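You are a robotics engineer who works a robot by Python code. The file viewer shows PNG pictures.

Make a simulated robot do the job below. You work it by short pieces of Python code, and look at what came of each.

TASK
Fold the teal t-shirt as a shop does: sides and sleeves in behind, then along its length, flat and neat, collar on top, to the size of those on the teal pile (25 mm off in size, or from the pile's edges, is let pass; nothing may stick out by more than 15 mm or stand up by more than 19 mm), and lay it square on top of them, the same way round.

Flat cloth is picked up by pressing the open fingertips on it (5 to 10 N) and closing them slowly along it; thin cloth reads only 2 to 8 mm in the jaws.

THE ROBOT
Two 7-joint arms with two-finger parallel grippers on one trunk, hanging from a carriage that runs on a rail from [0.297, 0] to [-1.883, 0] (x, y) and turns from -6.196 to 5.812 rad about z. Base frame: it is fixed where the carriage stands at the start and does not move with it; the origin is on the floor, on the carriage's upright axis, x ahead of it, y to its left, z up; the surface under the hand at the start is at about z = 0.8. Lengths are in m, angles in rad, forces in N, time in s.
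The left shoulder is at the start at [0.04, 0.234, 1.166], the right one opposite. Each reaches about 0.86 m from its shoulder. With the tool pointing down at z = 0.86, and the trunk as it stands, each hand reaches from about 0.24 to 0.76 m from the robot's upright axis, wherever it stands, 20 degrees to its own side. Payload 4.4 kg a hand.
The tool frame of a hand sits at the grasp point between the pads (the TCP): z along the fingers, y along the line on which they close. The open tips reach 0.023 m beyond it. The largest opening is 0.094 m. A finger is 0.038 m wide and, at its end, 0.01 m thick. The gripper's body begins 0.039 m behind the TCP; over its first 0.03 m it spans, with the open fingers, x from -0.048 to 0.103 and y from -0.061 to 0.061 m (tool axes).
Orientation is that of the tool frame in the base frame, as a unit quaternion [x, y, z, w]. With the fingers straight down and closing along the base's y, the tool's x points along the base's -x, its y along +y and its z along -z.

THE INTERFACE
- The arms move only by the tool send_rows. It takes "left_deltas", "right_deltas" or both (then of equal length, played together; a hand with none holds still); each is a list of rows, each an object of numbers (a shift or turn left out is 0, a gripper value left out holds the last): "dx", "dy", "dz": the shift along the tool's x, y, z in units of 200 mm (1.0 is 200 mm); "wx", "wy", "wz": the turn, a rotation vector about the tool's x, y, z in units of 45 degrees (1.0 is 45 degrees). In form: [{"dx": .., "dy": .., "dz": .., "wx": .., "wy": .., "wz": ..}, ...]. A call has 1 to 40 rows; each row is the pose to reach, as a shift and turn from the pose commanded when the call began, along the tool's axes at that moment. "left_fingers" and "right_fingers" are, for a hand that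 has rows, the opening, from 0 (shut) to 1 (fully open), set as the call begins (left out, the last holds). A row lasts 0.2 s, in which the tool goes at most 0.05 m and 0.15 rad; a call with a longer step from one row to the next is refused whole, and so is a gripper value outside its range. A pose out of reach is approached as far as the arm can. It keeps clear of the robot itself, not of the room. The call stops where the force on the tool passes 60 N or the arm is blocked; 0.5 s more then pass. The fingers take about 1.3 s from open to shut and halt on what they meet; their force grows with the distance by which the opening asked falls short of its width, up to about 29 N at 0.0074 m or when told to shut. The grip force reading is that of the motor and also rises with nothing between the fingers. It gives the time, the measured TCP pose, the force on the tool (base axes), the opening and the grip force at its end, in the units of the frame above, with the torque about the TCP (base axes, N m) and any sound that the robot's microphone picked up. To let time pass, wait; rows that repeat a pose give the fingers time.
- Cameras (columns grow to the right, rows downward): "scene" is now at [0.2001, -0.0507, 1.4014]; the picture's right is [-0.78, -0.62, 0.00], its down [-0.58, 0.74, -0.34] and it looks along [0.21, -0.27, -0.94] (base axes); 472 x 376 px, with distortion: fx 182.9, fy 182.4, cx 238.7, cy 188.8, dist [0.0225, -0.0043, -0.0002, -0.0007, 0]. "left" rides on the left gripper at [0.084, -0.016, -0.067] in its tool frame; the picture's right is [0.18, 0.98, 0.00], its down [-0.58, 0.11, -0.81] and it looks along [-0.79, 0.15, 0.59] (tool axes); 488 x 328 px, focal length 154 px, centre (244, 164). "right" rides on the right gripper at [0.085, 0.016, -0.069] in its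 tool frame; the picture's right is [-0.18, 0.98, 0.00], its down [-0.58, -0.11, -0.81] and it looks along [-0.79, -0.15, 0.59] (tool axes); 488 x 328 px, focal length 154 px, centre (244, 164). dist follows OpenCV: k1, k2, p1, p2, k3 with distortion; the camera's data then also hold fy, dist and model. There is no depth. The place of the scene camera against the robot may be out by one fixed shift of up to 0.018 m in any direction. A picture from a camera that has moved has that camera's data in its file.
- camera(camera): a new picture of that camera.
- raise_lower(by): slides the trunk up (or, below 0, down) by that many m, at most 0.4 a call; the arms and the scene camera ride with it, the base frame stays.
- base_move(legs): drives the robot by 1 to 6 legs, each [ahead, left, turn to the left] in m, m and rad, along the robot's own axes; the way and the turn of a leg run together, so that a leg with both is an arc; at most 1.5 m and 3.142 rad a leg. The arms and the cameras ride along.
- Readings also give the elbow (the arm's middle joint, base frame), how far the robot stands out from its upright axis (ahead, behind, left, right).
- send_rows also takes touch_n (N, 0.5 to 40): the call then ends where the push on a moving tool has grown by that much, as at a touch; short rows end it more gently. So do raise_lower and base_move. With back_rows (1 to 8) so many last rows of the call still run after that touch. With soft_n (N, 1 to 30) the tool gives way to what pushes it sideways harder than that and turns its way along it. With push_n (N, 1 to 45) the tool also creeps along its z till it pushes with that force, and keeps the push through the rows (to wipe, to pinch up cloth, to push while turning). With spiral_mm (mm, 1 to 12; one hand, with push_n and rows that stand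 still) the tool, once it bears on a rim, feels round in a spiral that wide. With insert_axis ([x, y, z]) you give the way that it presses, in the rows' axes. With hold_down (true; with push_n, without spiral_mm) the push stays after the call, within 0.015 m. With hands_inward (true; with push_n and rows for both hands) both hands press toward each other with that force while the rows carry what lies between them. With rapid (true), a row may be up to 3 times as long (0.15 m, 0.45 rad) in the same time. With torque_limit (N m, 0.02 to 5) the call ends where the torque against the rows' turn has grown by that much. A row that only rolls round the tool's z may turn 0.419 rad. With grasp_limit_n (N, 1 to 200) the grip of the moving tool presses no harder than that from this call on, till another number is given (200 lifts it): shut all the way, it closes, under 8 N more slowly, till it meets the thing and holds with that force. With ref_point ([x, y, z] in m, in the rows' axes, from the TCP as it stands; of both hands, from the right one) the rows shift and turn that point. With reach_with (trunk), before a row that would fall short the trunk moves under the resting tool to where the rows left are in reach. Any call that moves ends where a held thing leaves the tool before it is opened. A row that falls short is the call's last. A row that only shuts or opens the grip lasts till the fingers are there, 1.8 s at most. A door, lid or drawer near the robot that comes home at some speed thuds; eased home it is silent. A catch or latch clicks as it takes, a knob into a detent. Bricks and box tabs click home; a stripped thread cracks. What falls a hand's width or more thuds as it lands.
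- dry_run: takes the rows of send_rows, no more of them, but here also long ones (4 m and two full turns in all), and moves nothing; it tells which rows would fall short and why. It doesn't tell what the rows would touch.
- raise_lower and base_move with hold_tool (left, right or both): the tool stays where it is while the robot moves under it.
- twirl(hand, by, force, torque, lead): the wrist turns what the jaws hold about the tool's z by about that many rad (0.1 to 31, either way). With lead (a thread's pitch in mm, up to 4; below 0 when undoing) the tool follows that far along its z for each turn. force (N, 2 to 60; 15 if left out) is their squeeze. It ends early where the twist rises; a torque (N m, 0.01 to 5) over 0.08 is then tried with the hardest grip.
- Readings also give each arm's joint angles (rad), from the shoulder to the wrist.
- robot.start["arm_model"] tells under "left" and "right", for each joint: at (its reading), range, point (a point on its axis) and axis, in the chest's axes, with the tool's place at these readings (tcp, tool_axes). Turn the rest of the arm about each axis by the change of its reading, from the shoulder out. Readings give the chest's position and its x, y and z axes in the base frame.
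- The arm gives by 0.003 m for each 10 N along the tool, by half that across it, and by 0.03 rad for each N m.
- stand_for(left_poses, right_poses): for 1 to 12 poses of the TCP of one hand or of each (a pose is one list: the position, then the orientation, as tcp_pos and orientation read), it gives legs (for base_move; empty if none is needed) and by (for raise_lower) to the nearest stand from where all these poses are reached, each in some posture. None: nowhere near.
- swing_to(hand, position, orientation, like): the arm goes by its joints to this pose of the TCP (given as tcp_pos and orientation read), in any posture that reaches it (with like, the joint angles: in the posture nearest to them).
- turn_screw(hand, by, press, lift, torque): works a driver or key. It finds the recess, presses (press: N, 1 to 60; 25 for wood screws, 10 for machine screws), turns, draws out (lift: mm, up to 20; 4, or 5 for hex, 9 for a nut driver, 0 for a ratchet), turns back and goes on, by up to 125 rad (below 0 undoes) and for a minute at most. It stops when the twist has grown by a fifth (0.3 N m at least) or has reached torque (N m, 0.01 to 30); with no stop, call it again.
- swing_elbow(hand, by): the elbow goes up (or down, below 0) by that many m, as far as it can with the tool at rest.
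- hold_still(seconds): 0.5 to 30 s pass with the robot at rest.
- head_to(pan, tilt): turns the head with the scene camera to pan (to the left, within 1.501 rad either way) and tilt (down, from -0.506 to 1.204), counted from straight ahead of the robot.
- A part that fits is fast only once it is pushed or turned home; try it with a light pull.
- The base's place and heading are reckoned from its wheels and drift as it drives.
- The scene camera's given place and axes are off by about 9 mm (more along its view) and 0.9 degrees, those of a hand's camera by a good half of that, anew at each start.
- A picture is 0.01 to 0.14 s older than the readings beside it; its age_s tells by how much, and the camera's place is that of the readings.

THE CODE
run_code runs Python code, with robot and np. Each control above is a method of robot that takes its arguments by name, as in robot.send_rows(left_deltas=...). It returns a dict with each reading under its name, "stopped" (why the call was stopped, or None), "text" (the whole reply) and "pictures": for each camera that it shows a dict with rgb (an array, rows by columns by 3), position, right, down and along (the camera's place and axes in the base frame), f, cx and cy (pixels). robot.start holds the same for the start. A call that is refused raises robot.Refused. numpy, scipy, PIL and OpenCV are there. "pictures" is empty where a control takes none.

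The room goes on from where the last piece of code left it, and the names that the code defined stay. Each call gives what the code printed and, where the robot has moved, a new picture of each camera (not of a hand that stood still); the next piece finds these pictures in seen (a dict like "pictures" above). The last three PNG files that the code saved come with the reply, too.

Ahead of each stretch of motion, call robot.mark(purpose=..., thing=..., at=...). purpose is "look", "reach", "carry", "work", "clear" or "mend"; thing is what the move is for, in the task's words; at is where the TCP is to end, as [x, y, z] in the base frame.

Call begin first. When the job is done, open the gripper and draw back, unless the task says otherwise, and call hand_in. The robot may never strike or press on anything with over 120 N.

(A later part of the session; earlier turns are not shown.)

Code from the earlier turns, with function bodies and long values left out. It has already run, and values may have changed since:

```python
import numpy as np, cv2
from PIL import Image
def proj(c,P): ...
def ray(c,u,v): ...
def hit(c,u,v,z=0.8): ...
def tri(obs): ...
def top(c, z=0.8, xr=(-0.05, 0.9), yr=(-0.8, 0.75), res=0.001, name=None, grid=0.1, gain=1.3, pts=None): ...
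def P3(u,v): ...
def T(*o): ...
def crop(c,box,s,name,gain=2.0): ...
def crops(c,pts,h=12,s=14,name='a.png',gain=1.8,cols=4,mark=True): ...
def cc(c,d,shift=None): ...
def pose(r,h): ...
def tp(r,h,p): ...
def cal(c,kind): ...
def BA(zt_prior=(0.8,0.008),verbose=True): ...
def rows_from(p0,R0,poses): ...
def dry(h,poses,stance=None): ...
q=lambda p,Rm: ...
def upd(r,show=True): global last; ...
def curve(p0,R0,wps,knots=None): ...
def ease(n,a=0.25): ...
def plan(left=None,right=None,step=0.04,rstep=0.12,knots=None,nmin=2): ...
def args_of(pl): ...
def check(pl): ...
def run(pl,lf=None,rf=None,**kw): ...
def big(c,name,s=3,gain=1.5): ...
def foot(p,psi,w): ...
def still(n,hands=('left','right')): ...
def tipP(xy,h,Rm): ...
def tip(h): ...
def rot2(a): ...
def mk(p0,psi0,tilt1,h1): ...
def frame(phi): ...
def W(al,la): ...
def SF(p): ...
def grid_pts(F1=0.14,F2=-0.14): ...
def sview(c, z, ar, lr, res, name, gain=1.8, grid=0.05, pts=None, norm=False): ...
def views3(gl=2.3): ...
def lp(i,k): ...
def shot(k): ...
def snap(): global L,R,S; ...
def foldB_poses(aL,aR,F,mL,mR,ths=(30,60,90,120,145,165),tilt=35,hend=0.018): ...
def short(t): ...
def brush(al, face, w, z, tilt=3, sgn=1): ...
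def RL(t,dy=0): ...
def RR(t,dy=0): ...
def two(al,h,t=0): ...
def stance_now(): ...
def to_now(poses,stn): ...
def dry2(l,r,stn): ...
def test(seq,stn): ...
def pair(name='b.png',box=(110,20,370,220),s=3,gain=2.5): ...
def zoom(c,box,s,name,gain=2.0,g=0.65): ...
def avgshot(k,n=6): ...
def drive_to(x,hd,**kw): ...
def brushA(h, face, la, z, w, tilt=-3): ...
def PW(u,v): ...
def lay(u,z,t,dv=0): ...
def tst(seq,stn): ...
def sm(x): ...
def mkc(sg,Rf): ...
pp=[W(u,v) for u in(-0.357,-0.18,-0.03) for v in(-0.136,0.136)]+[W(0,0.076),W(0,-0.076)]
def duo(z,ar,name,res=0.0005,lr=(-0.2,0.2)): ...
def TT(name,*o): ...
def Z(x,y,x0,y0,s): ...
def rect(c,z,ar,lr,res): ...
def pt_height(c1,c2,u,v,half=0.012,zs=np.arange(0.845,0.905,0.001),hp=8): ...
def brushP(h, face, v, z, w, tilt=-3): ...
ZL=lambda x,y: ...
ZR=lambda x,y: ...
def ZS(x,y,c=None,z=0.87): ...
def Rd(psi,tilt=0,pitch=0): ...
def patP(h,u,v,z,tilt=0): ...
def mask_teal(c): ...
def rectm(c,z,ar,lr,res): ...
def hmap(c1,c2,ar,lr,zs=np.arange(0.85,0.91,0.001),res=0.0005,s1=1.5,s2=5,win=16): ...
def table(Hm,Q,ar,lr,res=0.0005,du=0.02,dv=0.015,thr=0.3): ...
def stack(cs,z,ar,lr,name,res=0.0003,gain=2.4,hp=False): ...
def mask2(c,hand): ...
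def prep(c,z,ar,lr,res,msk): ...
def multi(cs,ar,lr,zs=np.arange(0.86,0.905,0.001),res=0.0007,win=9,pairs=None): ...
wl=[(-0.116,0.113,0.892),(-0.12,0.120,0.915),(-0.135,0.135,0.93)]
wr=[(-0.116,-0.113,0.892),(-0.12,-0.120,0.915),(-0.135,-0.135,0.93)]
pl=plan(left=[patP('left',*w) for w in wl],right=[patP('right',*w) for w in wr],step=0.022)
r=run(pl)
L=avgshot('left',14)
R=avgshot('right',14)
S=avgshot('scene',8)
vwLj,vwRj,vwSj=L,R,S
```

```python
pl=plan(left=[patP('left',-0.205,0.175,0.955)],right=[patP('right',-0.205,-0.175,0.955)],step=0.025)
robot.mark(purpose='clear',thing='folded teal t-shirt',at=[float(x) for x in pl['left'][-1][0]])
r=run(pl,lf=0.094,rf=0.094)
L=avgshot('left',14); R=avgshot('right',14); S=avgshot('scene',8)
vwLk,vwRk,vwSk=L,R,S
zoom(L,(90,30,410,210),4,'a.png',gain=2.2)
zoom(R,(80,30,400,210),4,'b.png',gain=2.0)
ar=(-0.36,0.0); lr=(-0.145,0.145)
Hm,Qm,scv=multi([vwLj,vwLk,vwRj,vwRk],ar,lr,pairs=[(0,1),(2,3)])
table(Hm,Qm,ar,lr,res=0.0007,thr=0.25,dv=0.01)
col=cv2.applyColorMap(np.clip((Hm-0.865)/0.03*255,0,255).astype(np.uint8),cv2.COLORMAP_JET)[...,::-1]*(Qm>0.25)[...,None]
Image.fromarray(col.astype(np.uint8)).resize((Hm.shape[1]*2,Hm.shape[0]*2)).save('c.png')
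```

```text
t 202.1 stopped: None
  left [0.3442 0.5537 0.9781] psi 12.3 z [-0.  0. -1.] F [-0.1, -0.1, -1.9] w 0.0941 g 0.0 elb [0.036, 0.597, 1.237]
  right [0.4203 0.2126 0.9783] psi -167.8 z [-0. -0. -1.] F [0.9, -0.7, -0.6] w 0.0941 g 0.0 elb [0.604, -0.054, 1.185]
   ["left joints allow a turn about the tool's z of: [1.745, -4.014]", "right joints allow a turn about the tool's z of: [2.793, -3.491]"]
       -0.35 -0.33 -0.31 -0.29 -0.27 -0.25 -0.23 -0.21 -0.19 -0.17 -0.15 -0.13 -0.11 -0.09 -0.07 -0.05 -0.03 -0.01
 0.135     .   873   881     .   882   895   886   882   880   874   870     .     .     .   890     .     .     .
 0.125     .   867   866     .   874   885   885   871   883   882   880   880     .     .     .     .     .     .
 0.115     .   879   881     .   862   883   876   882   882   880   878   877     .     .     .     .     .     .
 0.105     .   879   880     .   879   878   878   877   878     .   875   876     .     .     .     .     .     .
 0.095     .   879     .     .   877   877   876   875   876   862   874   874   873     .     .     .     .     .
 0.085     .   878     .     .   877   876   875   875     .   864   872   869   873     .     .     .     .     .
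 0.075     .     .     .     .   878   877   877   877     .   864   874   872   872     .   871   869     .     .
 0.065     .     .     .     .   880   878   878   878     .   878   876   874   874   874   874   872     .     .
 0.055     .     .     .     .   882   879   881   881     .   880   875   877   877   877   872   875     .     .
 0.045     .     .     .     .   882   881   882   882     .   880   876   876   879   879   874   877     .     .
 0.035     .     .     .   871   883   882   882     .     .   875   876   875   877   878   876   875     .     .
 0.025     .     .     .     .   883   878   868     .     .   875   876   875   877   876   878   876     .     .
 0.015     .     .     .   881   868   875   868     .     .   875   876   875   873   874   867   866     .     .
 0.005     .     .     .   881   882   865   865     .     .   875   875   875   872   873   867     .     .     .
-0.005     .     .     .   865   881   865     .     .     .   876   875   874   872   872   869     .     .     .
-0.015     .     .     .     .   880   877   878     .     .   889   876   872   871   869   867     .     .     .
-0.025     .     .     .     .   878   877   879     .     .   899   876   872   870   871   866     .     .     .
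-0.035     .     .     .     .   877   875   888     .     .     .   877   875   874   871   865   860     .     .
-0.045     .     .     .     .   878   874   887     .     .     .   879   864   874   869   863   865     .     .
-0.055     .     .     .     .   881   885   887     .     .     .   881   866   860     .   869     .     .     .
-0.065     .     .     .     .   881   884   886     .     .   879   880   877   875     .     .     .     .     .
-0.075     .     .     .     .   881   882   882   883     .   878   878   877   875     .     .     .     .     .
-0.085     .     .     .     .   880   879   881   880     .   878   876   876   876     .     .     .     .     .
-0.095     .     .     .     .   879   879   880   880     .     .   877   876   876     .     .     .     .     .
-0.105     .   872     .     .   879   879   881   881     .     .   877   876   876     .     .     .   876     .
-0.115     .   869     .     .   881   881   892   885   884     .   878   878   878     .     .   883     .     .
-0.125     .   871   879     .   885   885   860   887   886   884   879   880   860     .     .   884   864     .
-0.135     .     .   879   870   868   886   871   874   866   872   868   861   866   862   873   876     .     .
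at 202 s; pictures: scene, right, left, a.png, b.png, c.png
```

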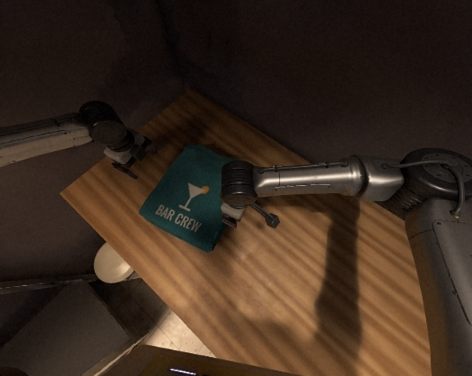

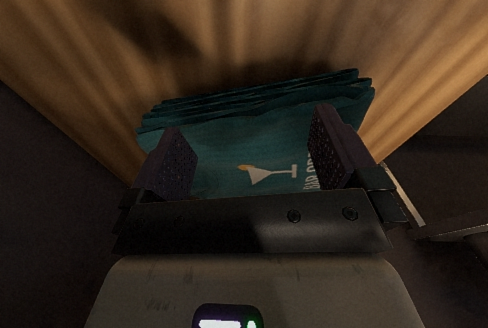

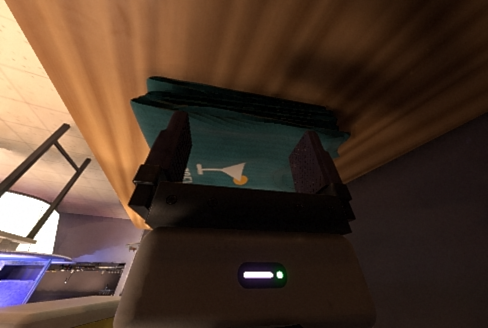

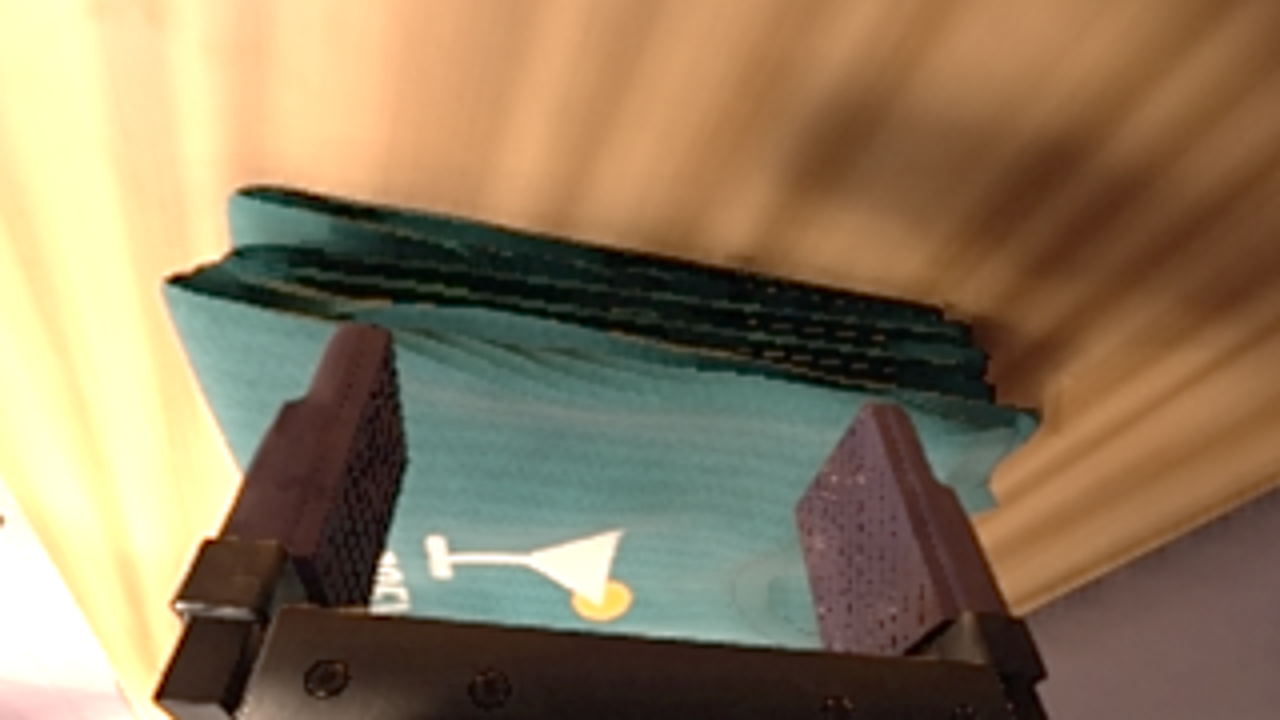

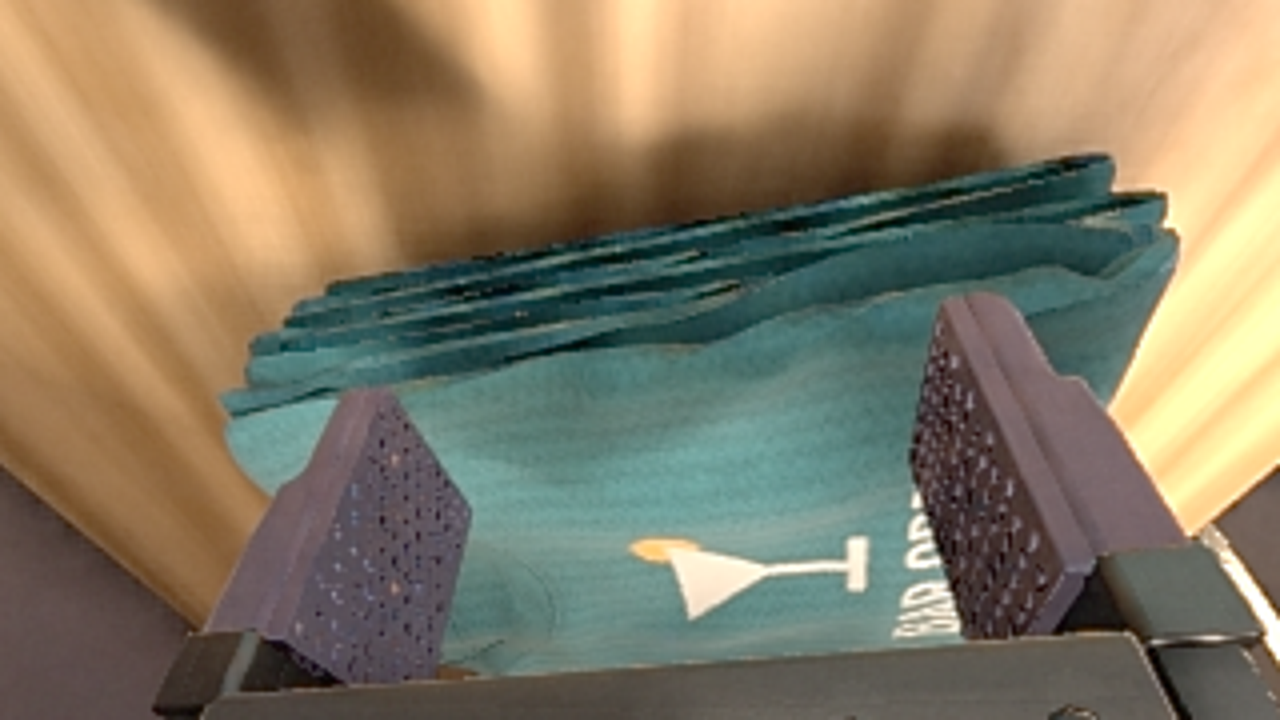

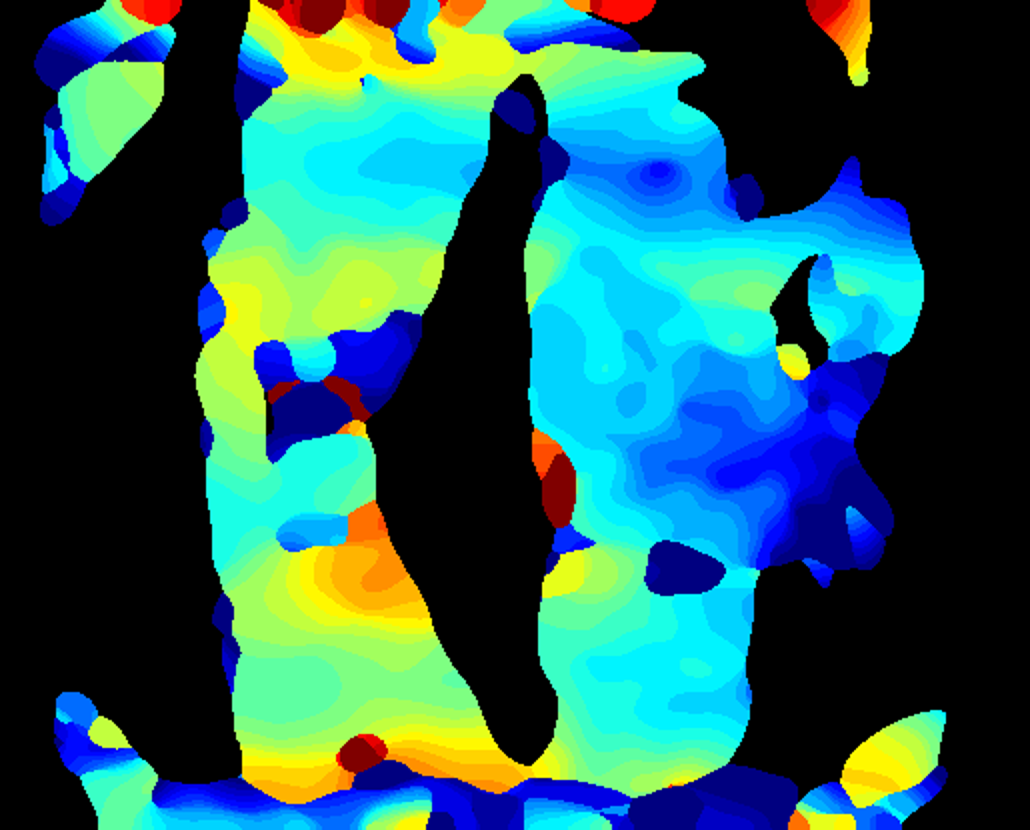

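```python
for v in (0.06,0.04,0.02,0.0,-0.02,-0.04,-0.06):
    print(v,[(u,pt_height(vwLj,vwRj,u,v,half=0.014,zs=np.arange(0.865,0.90,0.001))) for u in (-0.295,-0.315)])
stack((vwRj,vwRk,vwSj),0.882,(-0.37,-0.0),(-0.165,-0.075),'a.png',res=0.0003,gain=2.4)
stack((vwLj,vwLk,vwSk),0.878,(-0.16,0.02),(0.05,0.15),'b.png',res=0.0003,gain=2.8)
for c in (vwRj,vwRk,vwLj,vwLk,vwSk): print(SF(c['position']),c['position'][2])
```

```text
0.06 [(-0.295, (np.float64(0.877), np.float32(0.54))), (-0.315, (np.float64(0.881), np.float32(0.6)))]
0.04 [(-0.295, (np.float64(0.873), np.float32(0.44))), (-0.315, (np.float64(0.881), np.float32(0.59)))]
0.02 [(-0.295, (np.float64(0.881), np.float32(0.47))), (-0.315, (np.float64(0.88), np.float32(0.63)))]
0.0 [(-0.295, (np.float64(0.879), np.float32(0.51))), (-0.315, (np.float64(0.878), np.float32(0.68)))]
-0.02 [(-0.295, (np.float64(0.884), np.float32(0.69))), (-0.315, (np.float64(0.877), np.float32(0.72)))]
-0.04 [(-0.295, (np.float64(0.877), np.float32(0.67))), (-0.315, (np.float64(0.878), np.float32(0.49)))]
-0.06 [(-0.295, (np.float64(0.886), np.float32(0.49))), (-0.315, (np.float64(0.89), np.float32(0.57)))]
[-0.15022409 -0.21665395] 1.0161765030680683
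[-0.218789   -0.25471696] 1.0432791811153537
[-0.15696119  0.22698804] 1.0259400855962615
[-0.2245995   0.26856517] 1.0530277326818198
[-0.33531281 -0.24125393] 1.4822740751954784
at 202 s; pictures: a.png, b.png
```

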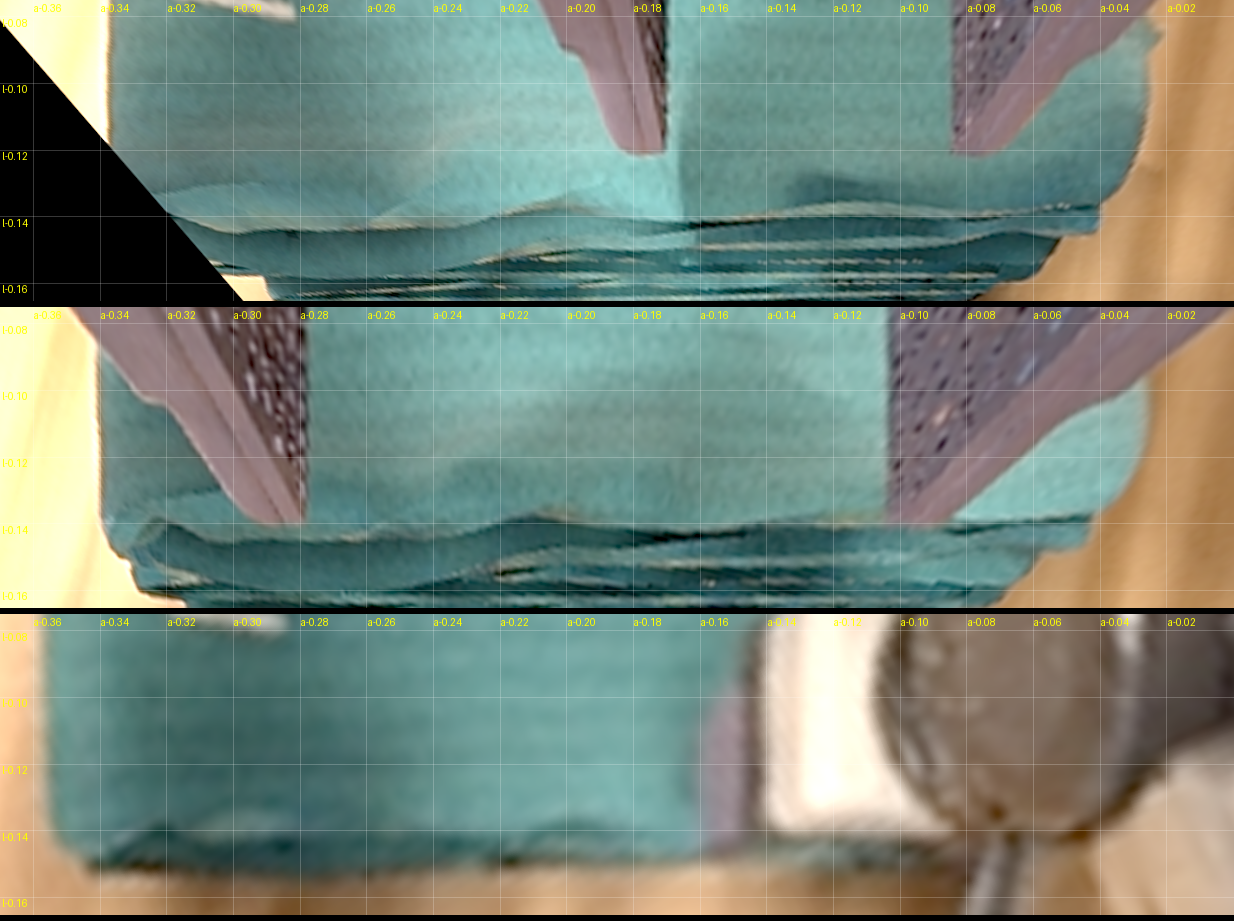

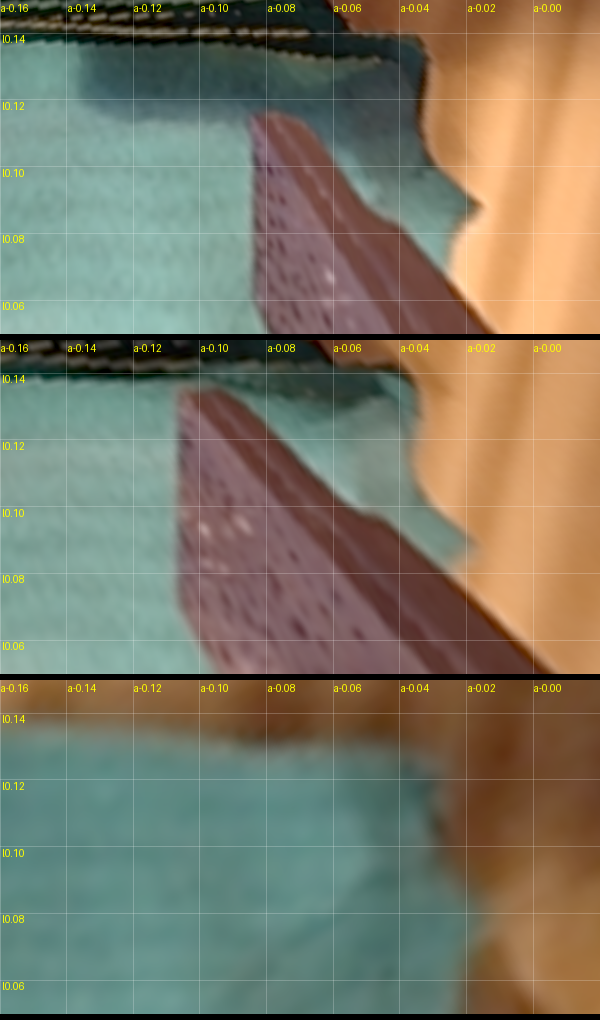

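```python
pl=plan(left=[patP('left',-0.25,0.185,1.02)],right=[patP('right',-0.23,-0.31,1.02)],step=0.035)
ok=check(pl)
if ok:
    robot.mark(purpose='clear',thing='folded teal t-shirt',at=[float(x) for x in pl['right'][-1][0]])
    r=run(pl)
L=avgshot('left',8); R=avgshot('right',8); S=avgshot('scene',12)
sview(S,0.872,(-0.42,0.08),(-0.2,0.2),0.0005,'a.png',norm=True,gain=2.0,pts=pp)
pair('b.png',box=(130,60,360,210),s=3,gain=3.0)
zoom(S,(0,0,472,376),2,'c.png',gain=1.6)
```

```text
6 rows: every row is in reach
t 203.7 stopped: None
  left [0.2978 0.5537 1.0427] psi 12.3 z [ 0. -0. -1.] F [-0.5, -0.4, -2.8] w 0.0941 g 0.1 elb [-0.022, 0.595, 1.26]
  right [0.4237 0.0737 1.0426] psi -167.4 z [-0.    0.01 -1.  ] F [1.7, -1.2, 0.5] w 0.0941 g 0.1 elb [0.634, -0.176, 1.228]
   ["left joints allow a turn about the tool's z of: [1.745, -4.014]", "right joints allow a turn about the tool's z of: [2.443, -3.665]"]
at 204 s; pictures: scene, right, left, a.png, b.png, c.png
```

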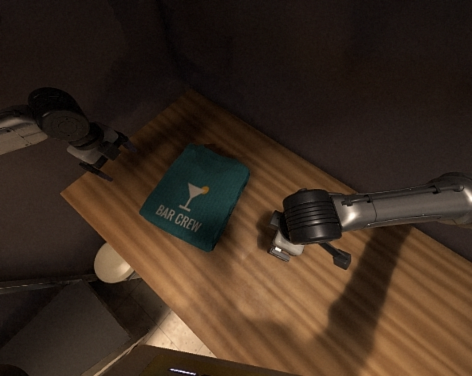

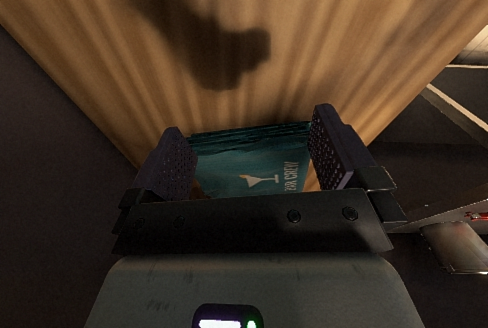

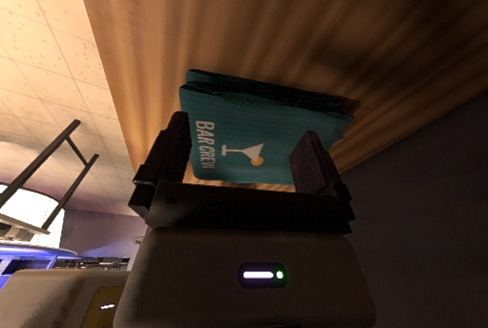

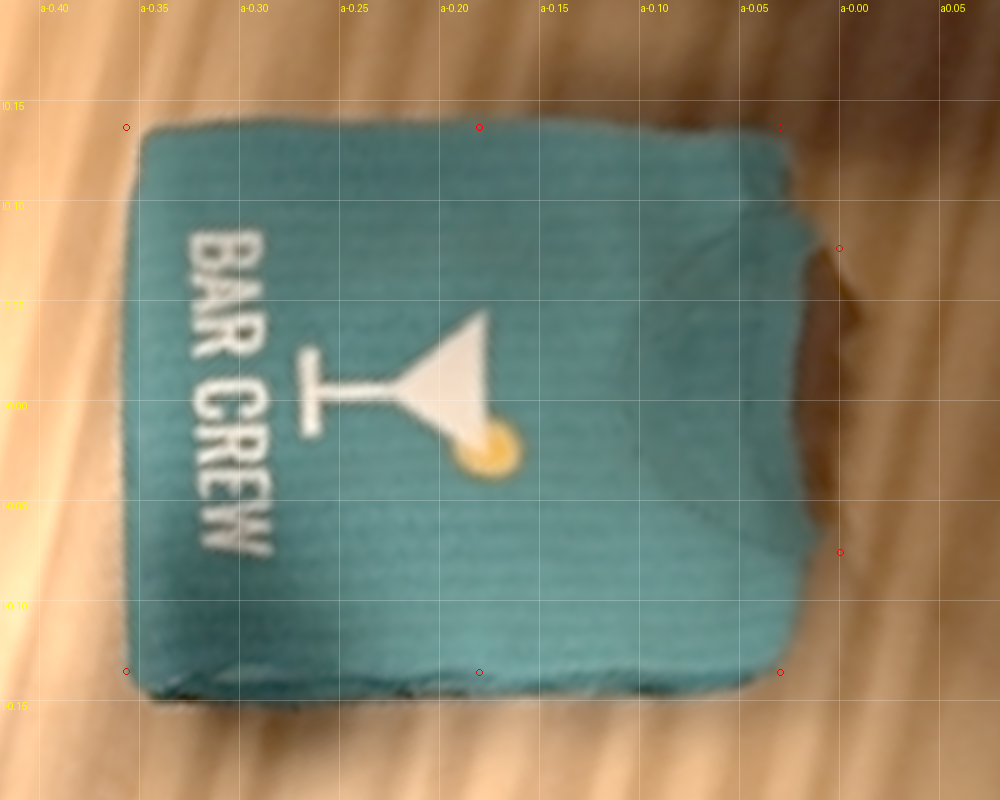

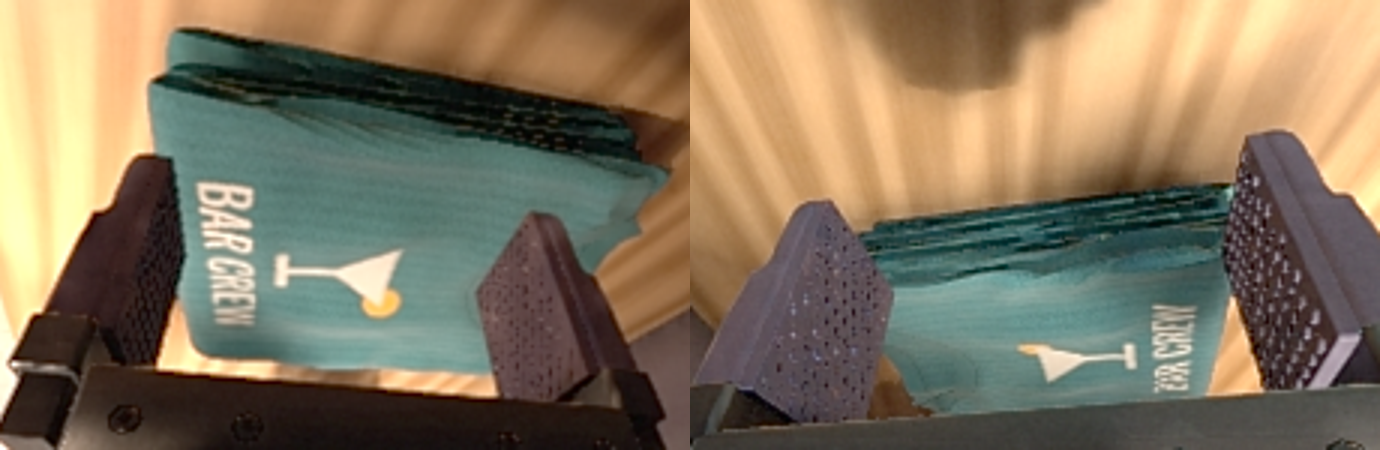

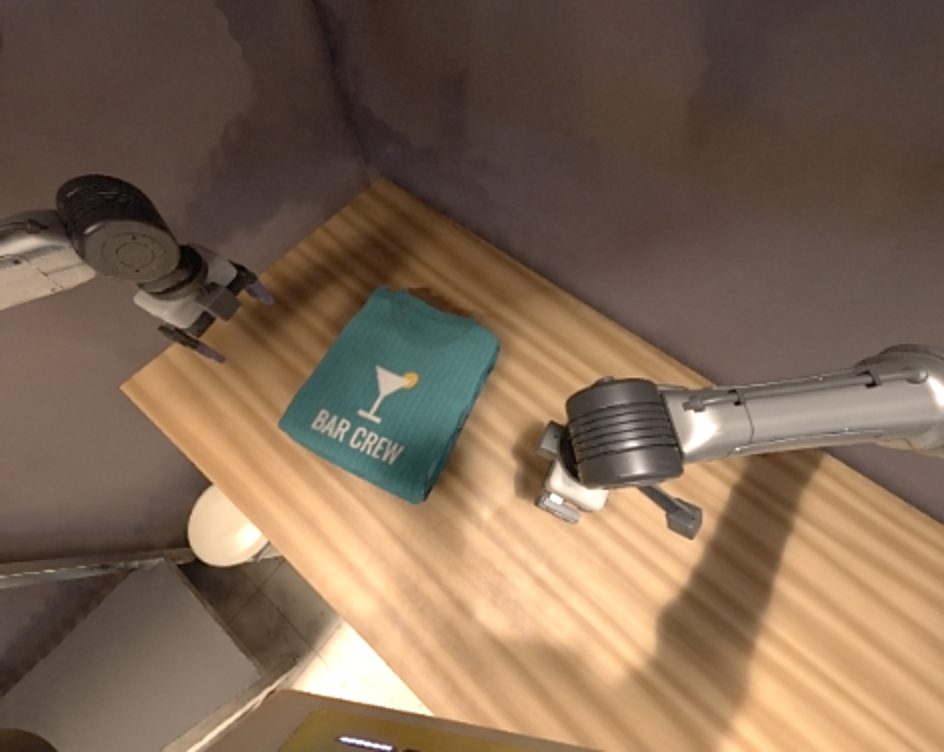

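Request:
hand_in()

```text
Handed in.
```

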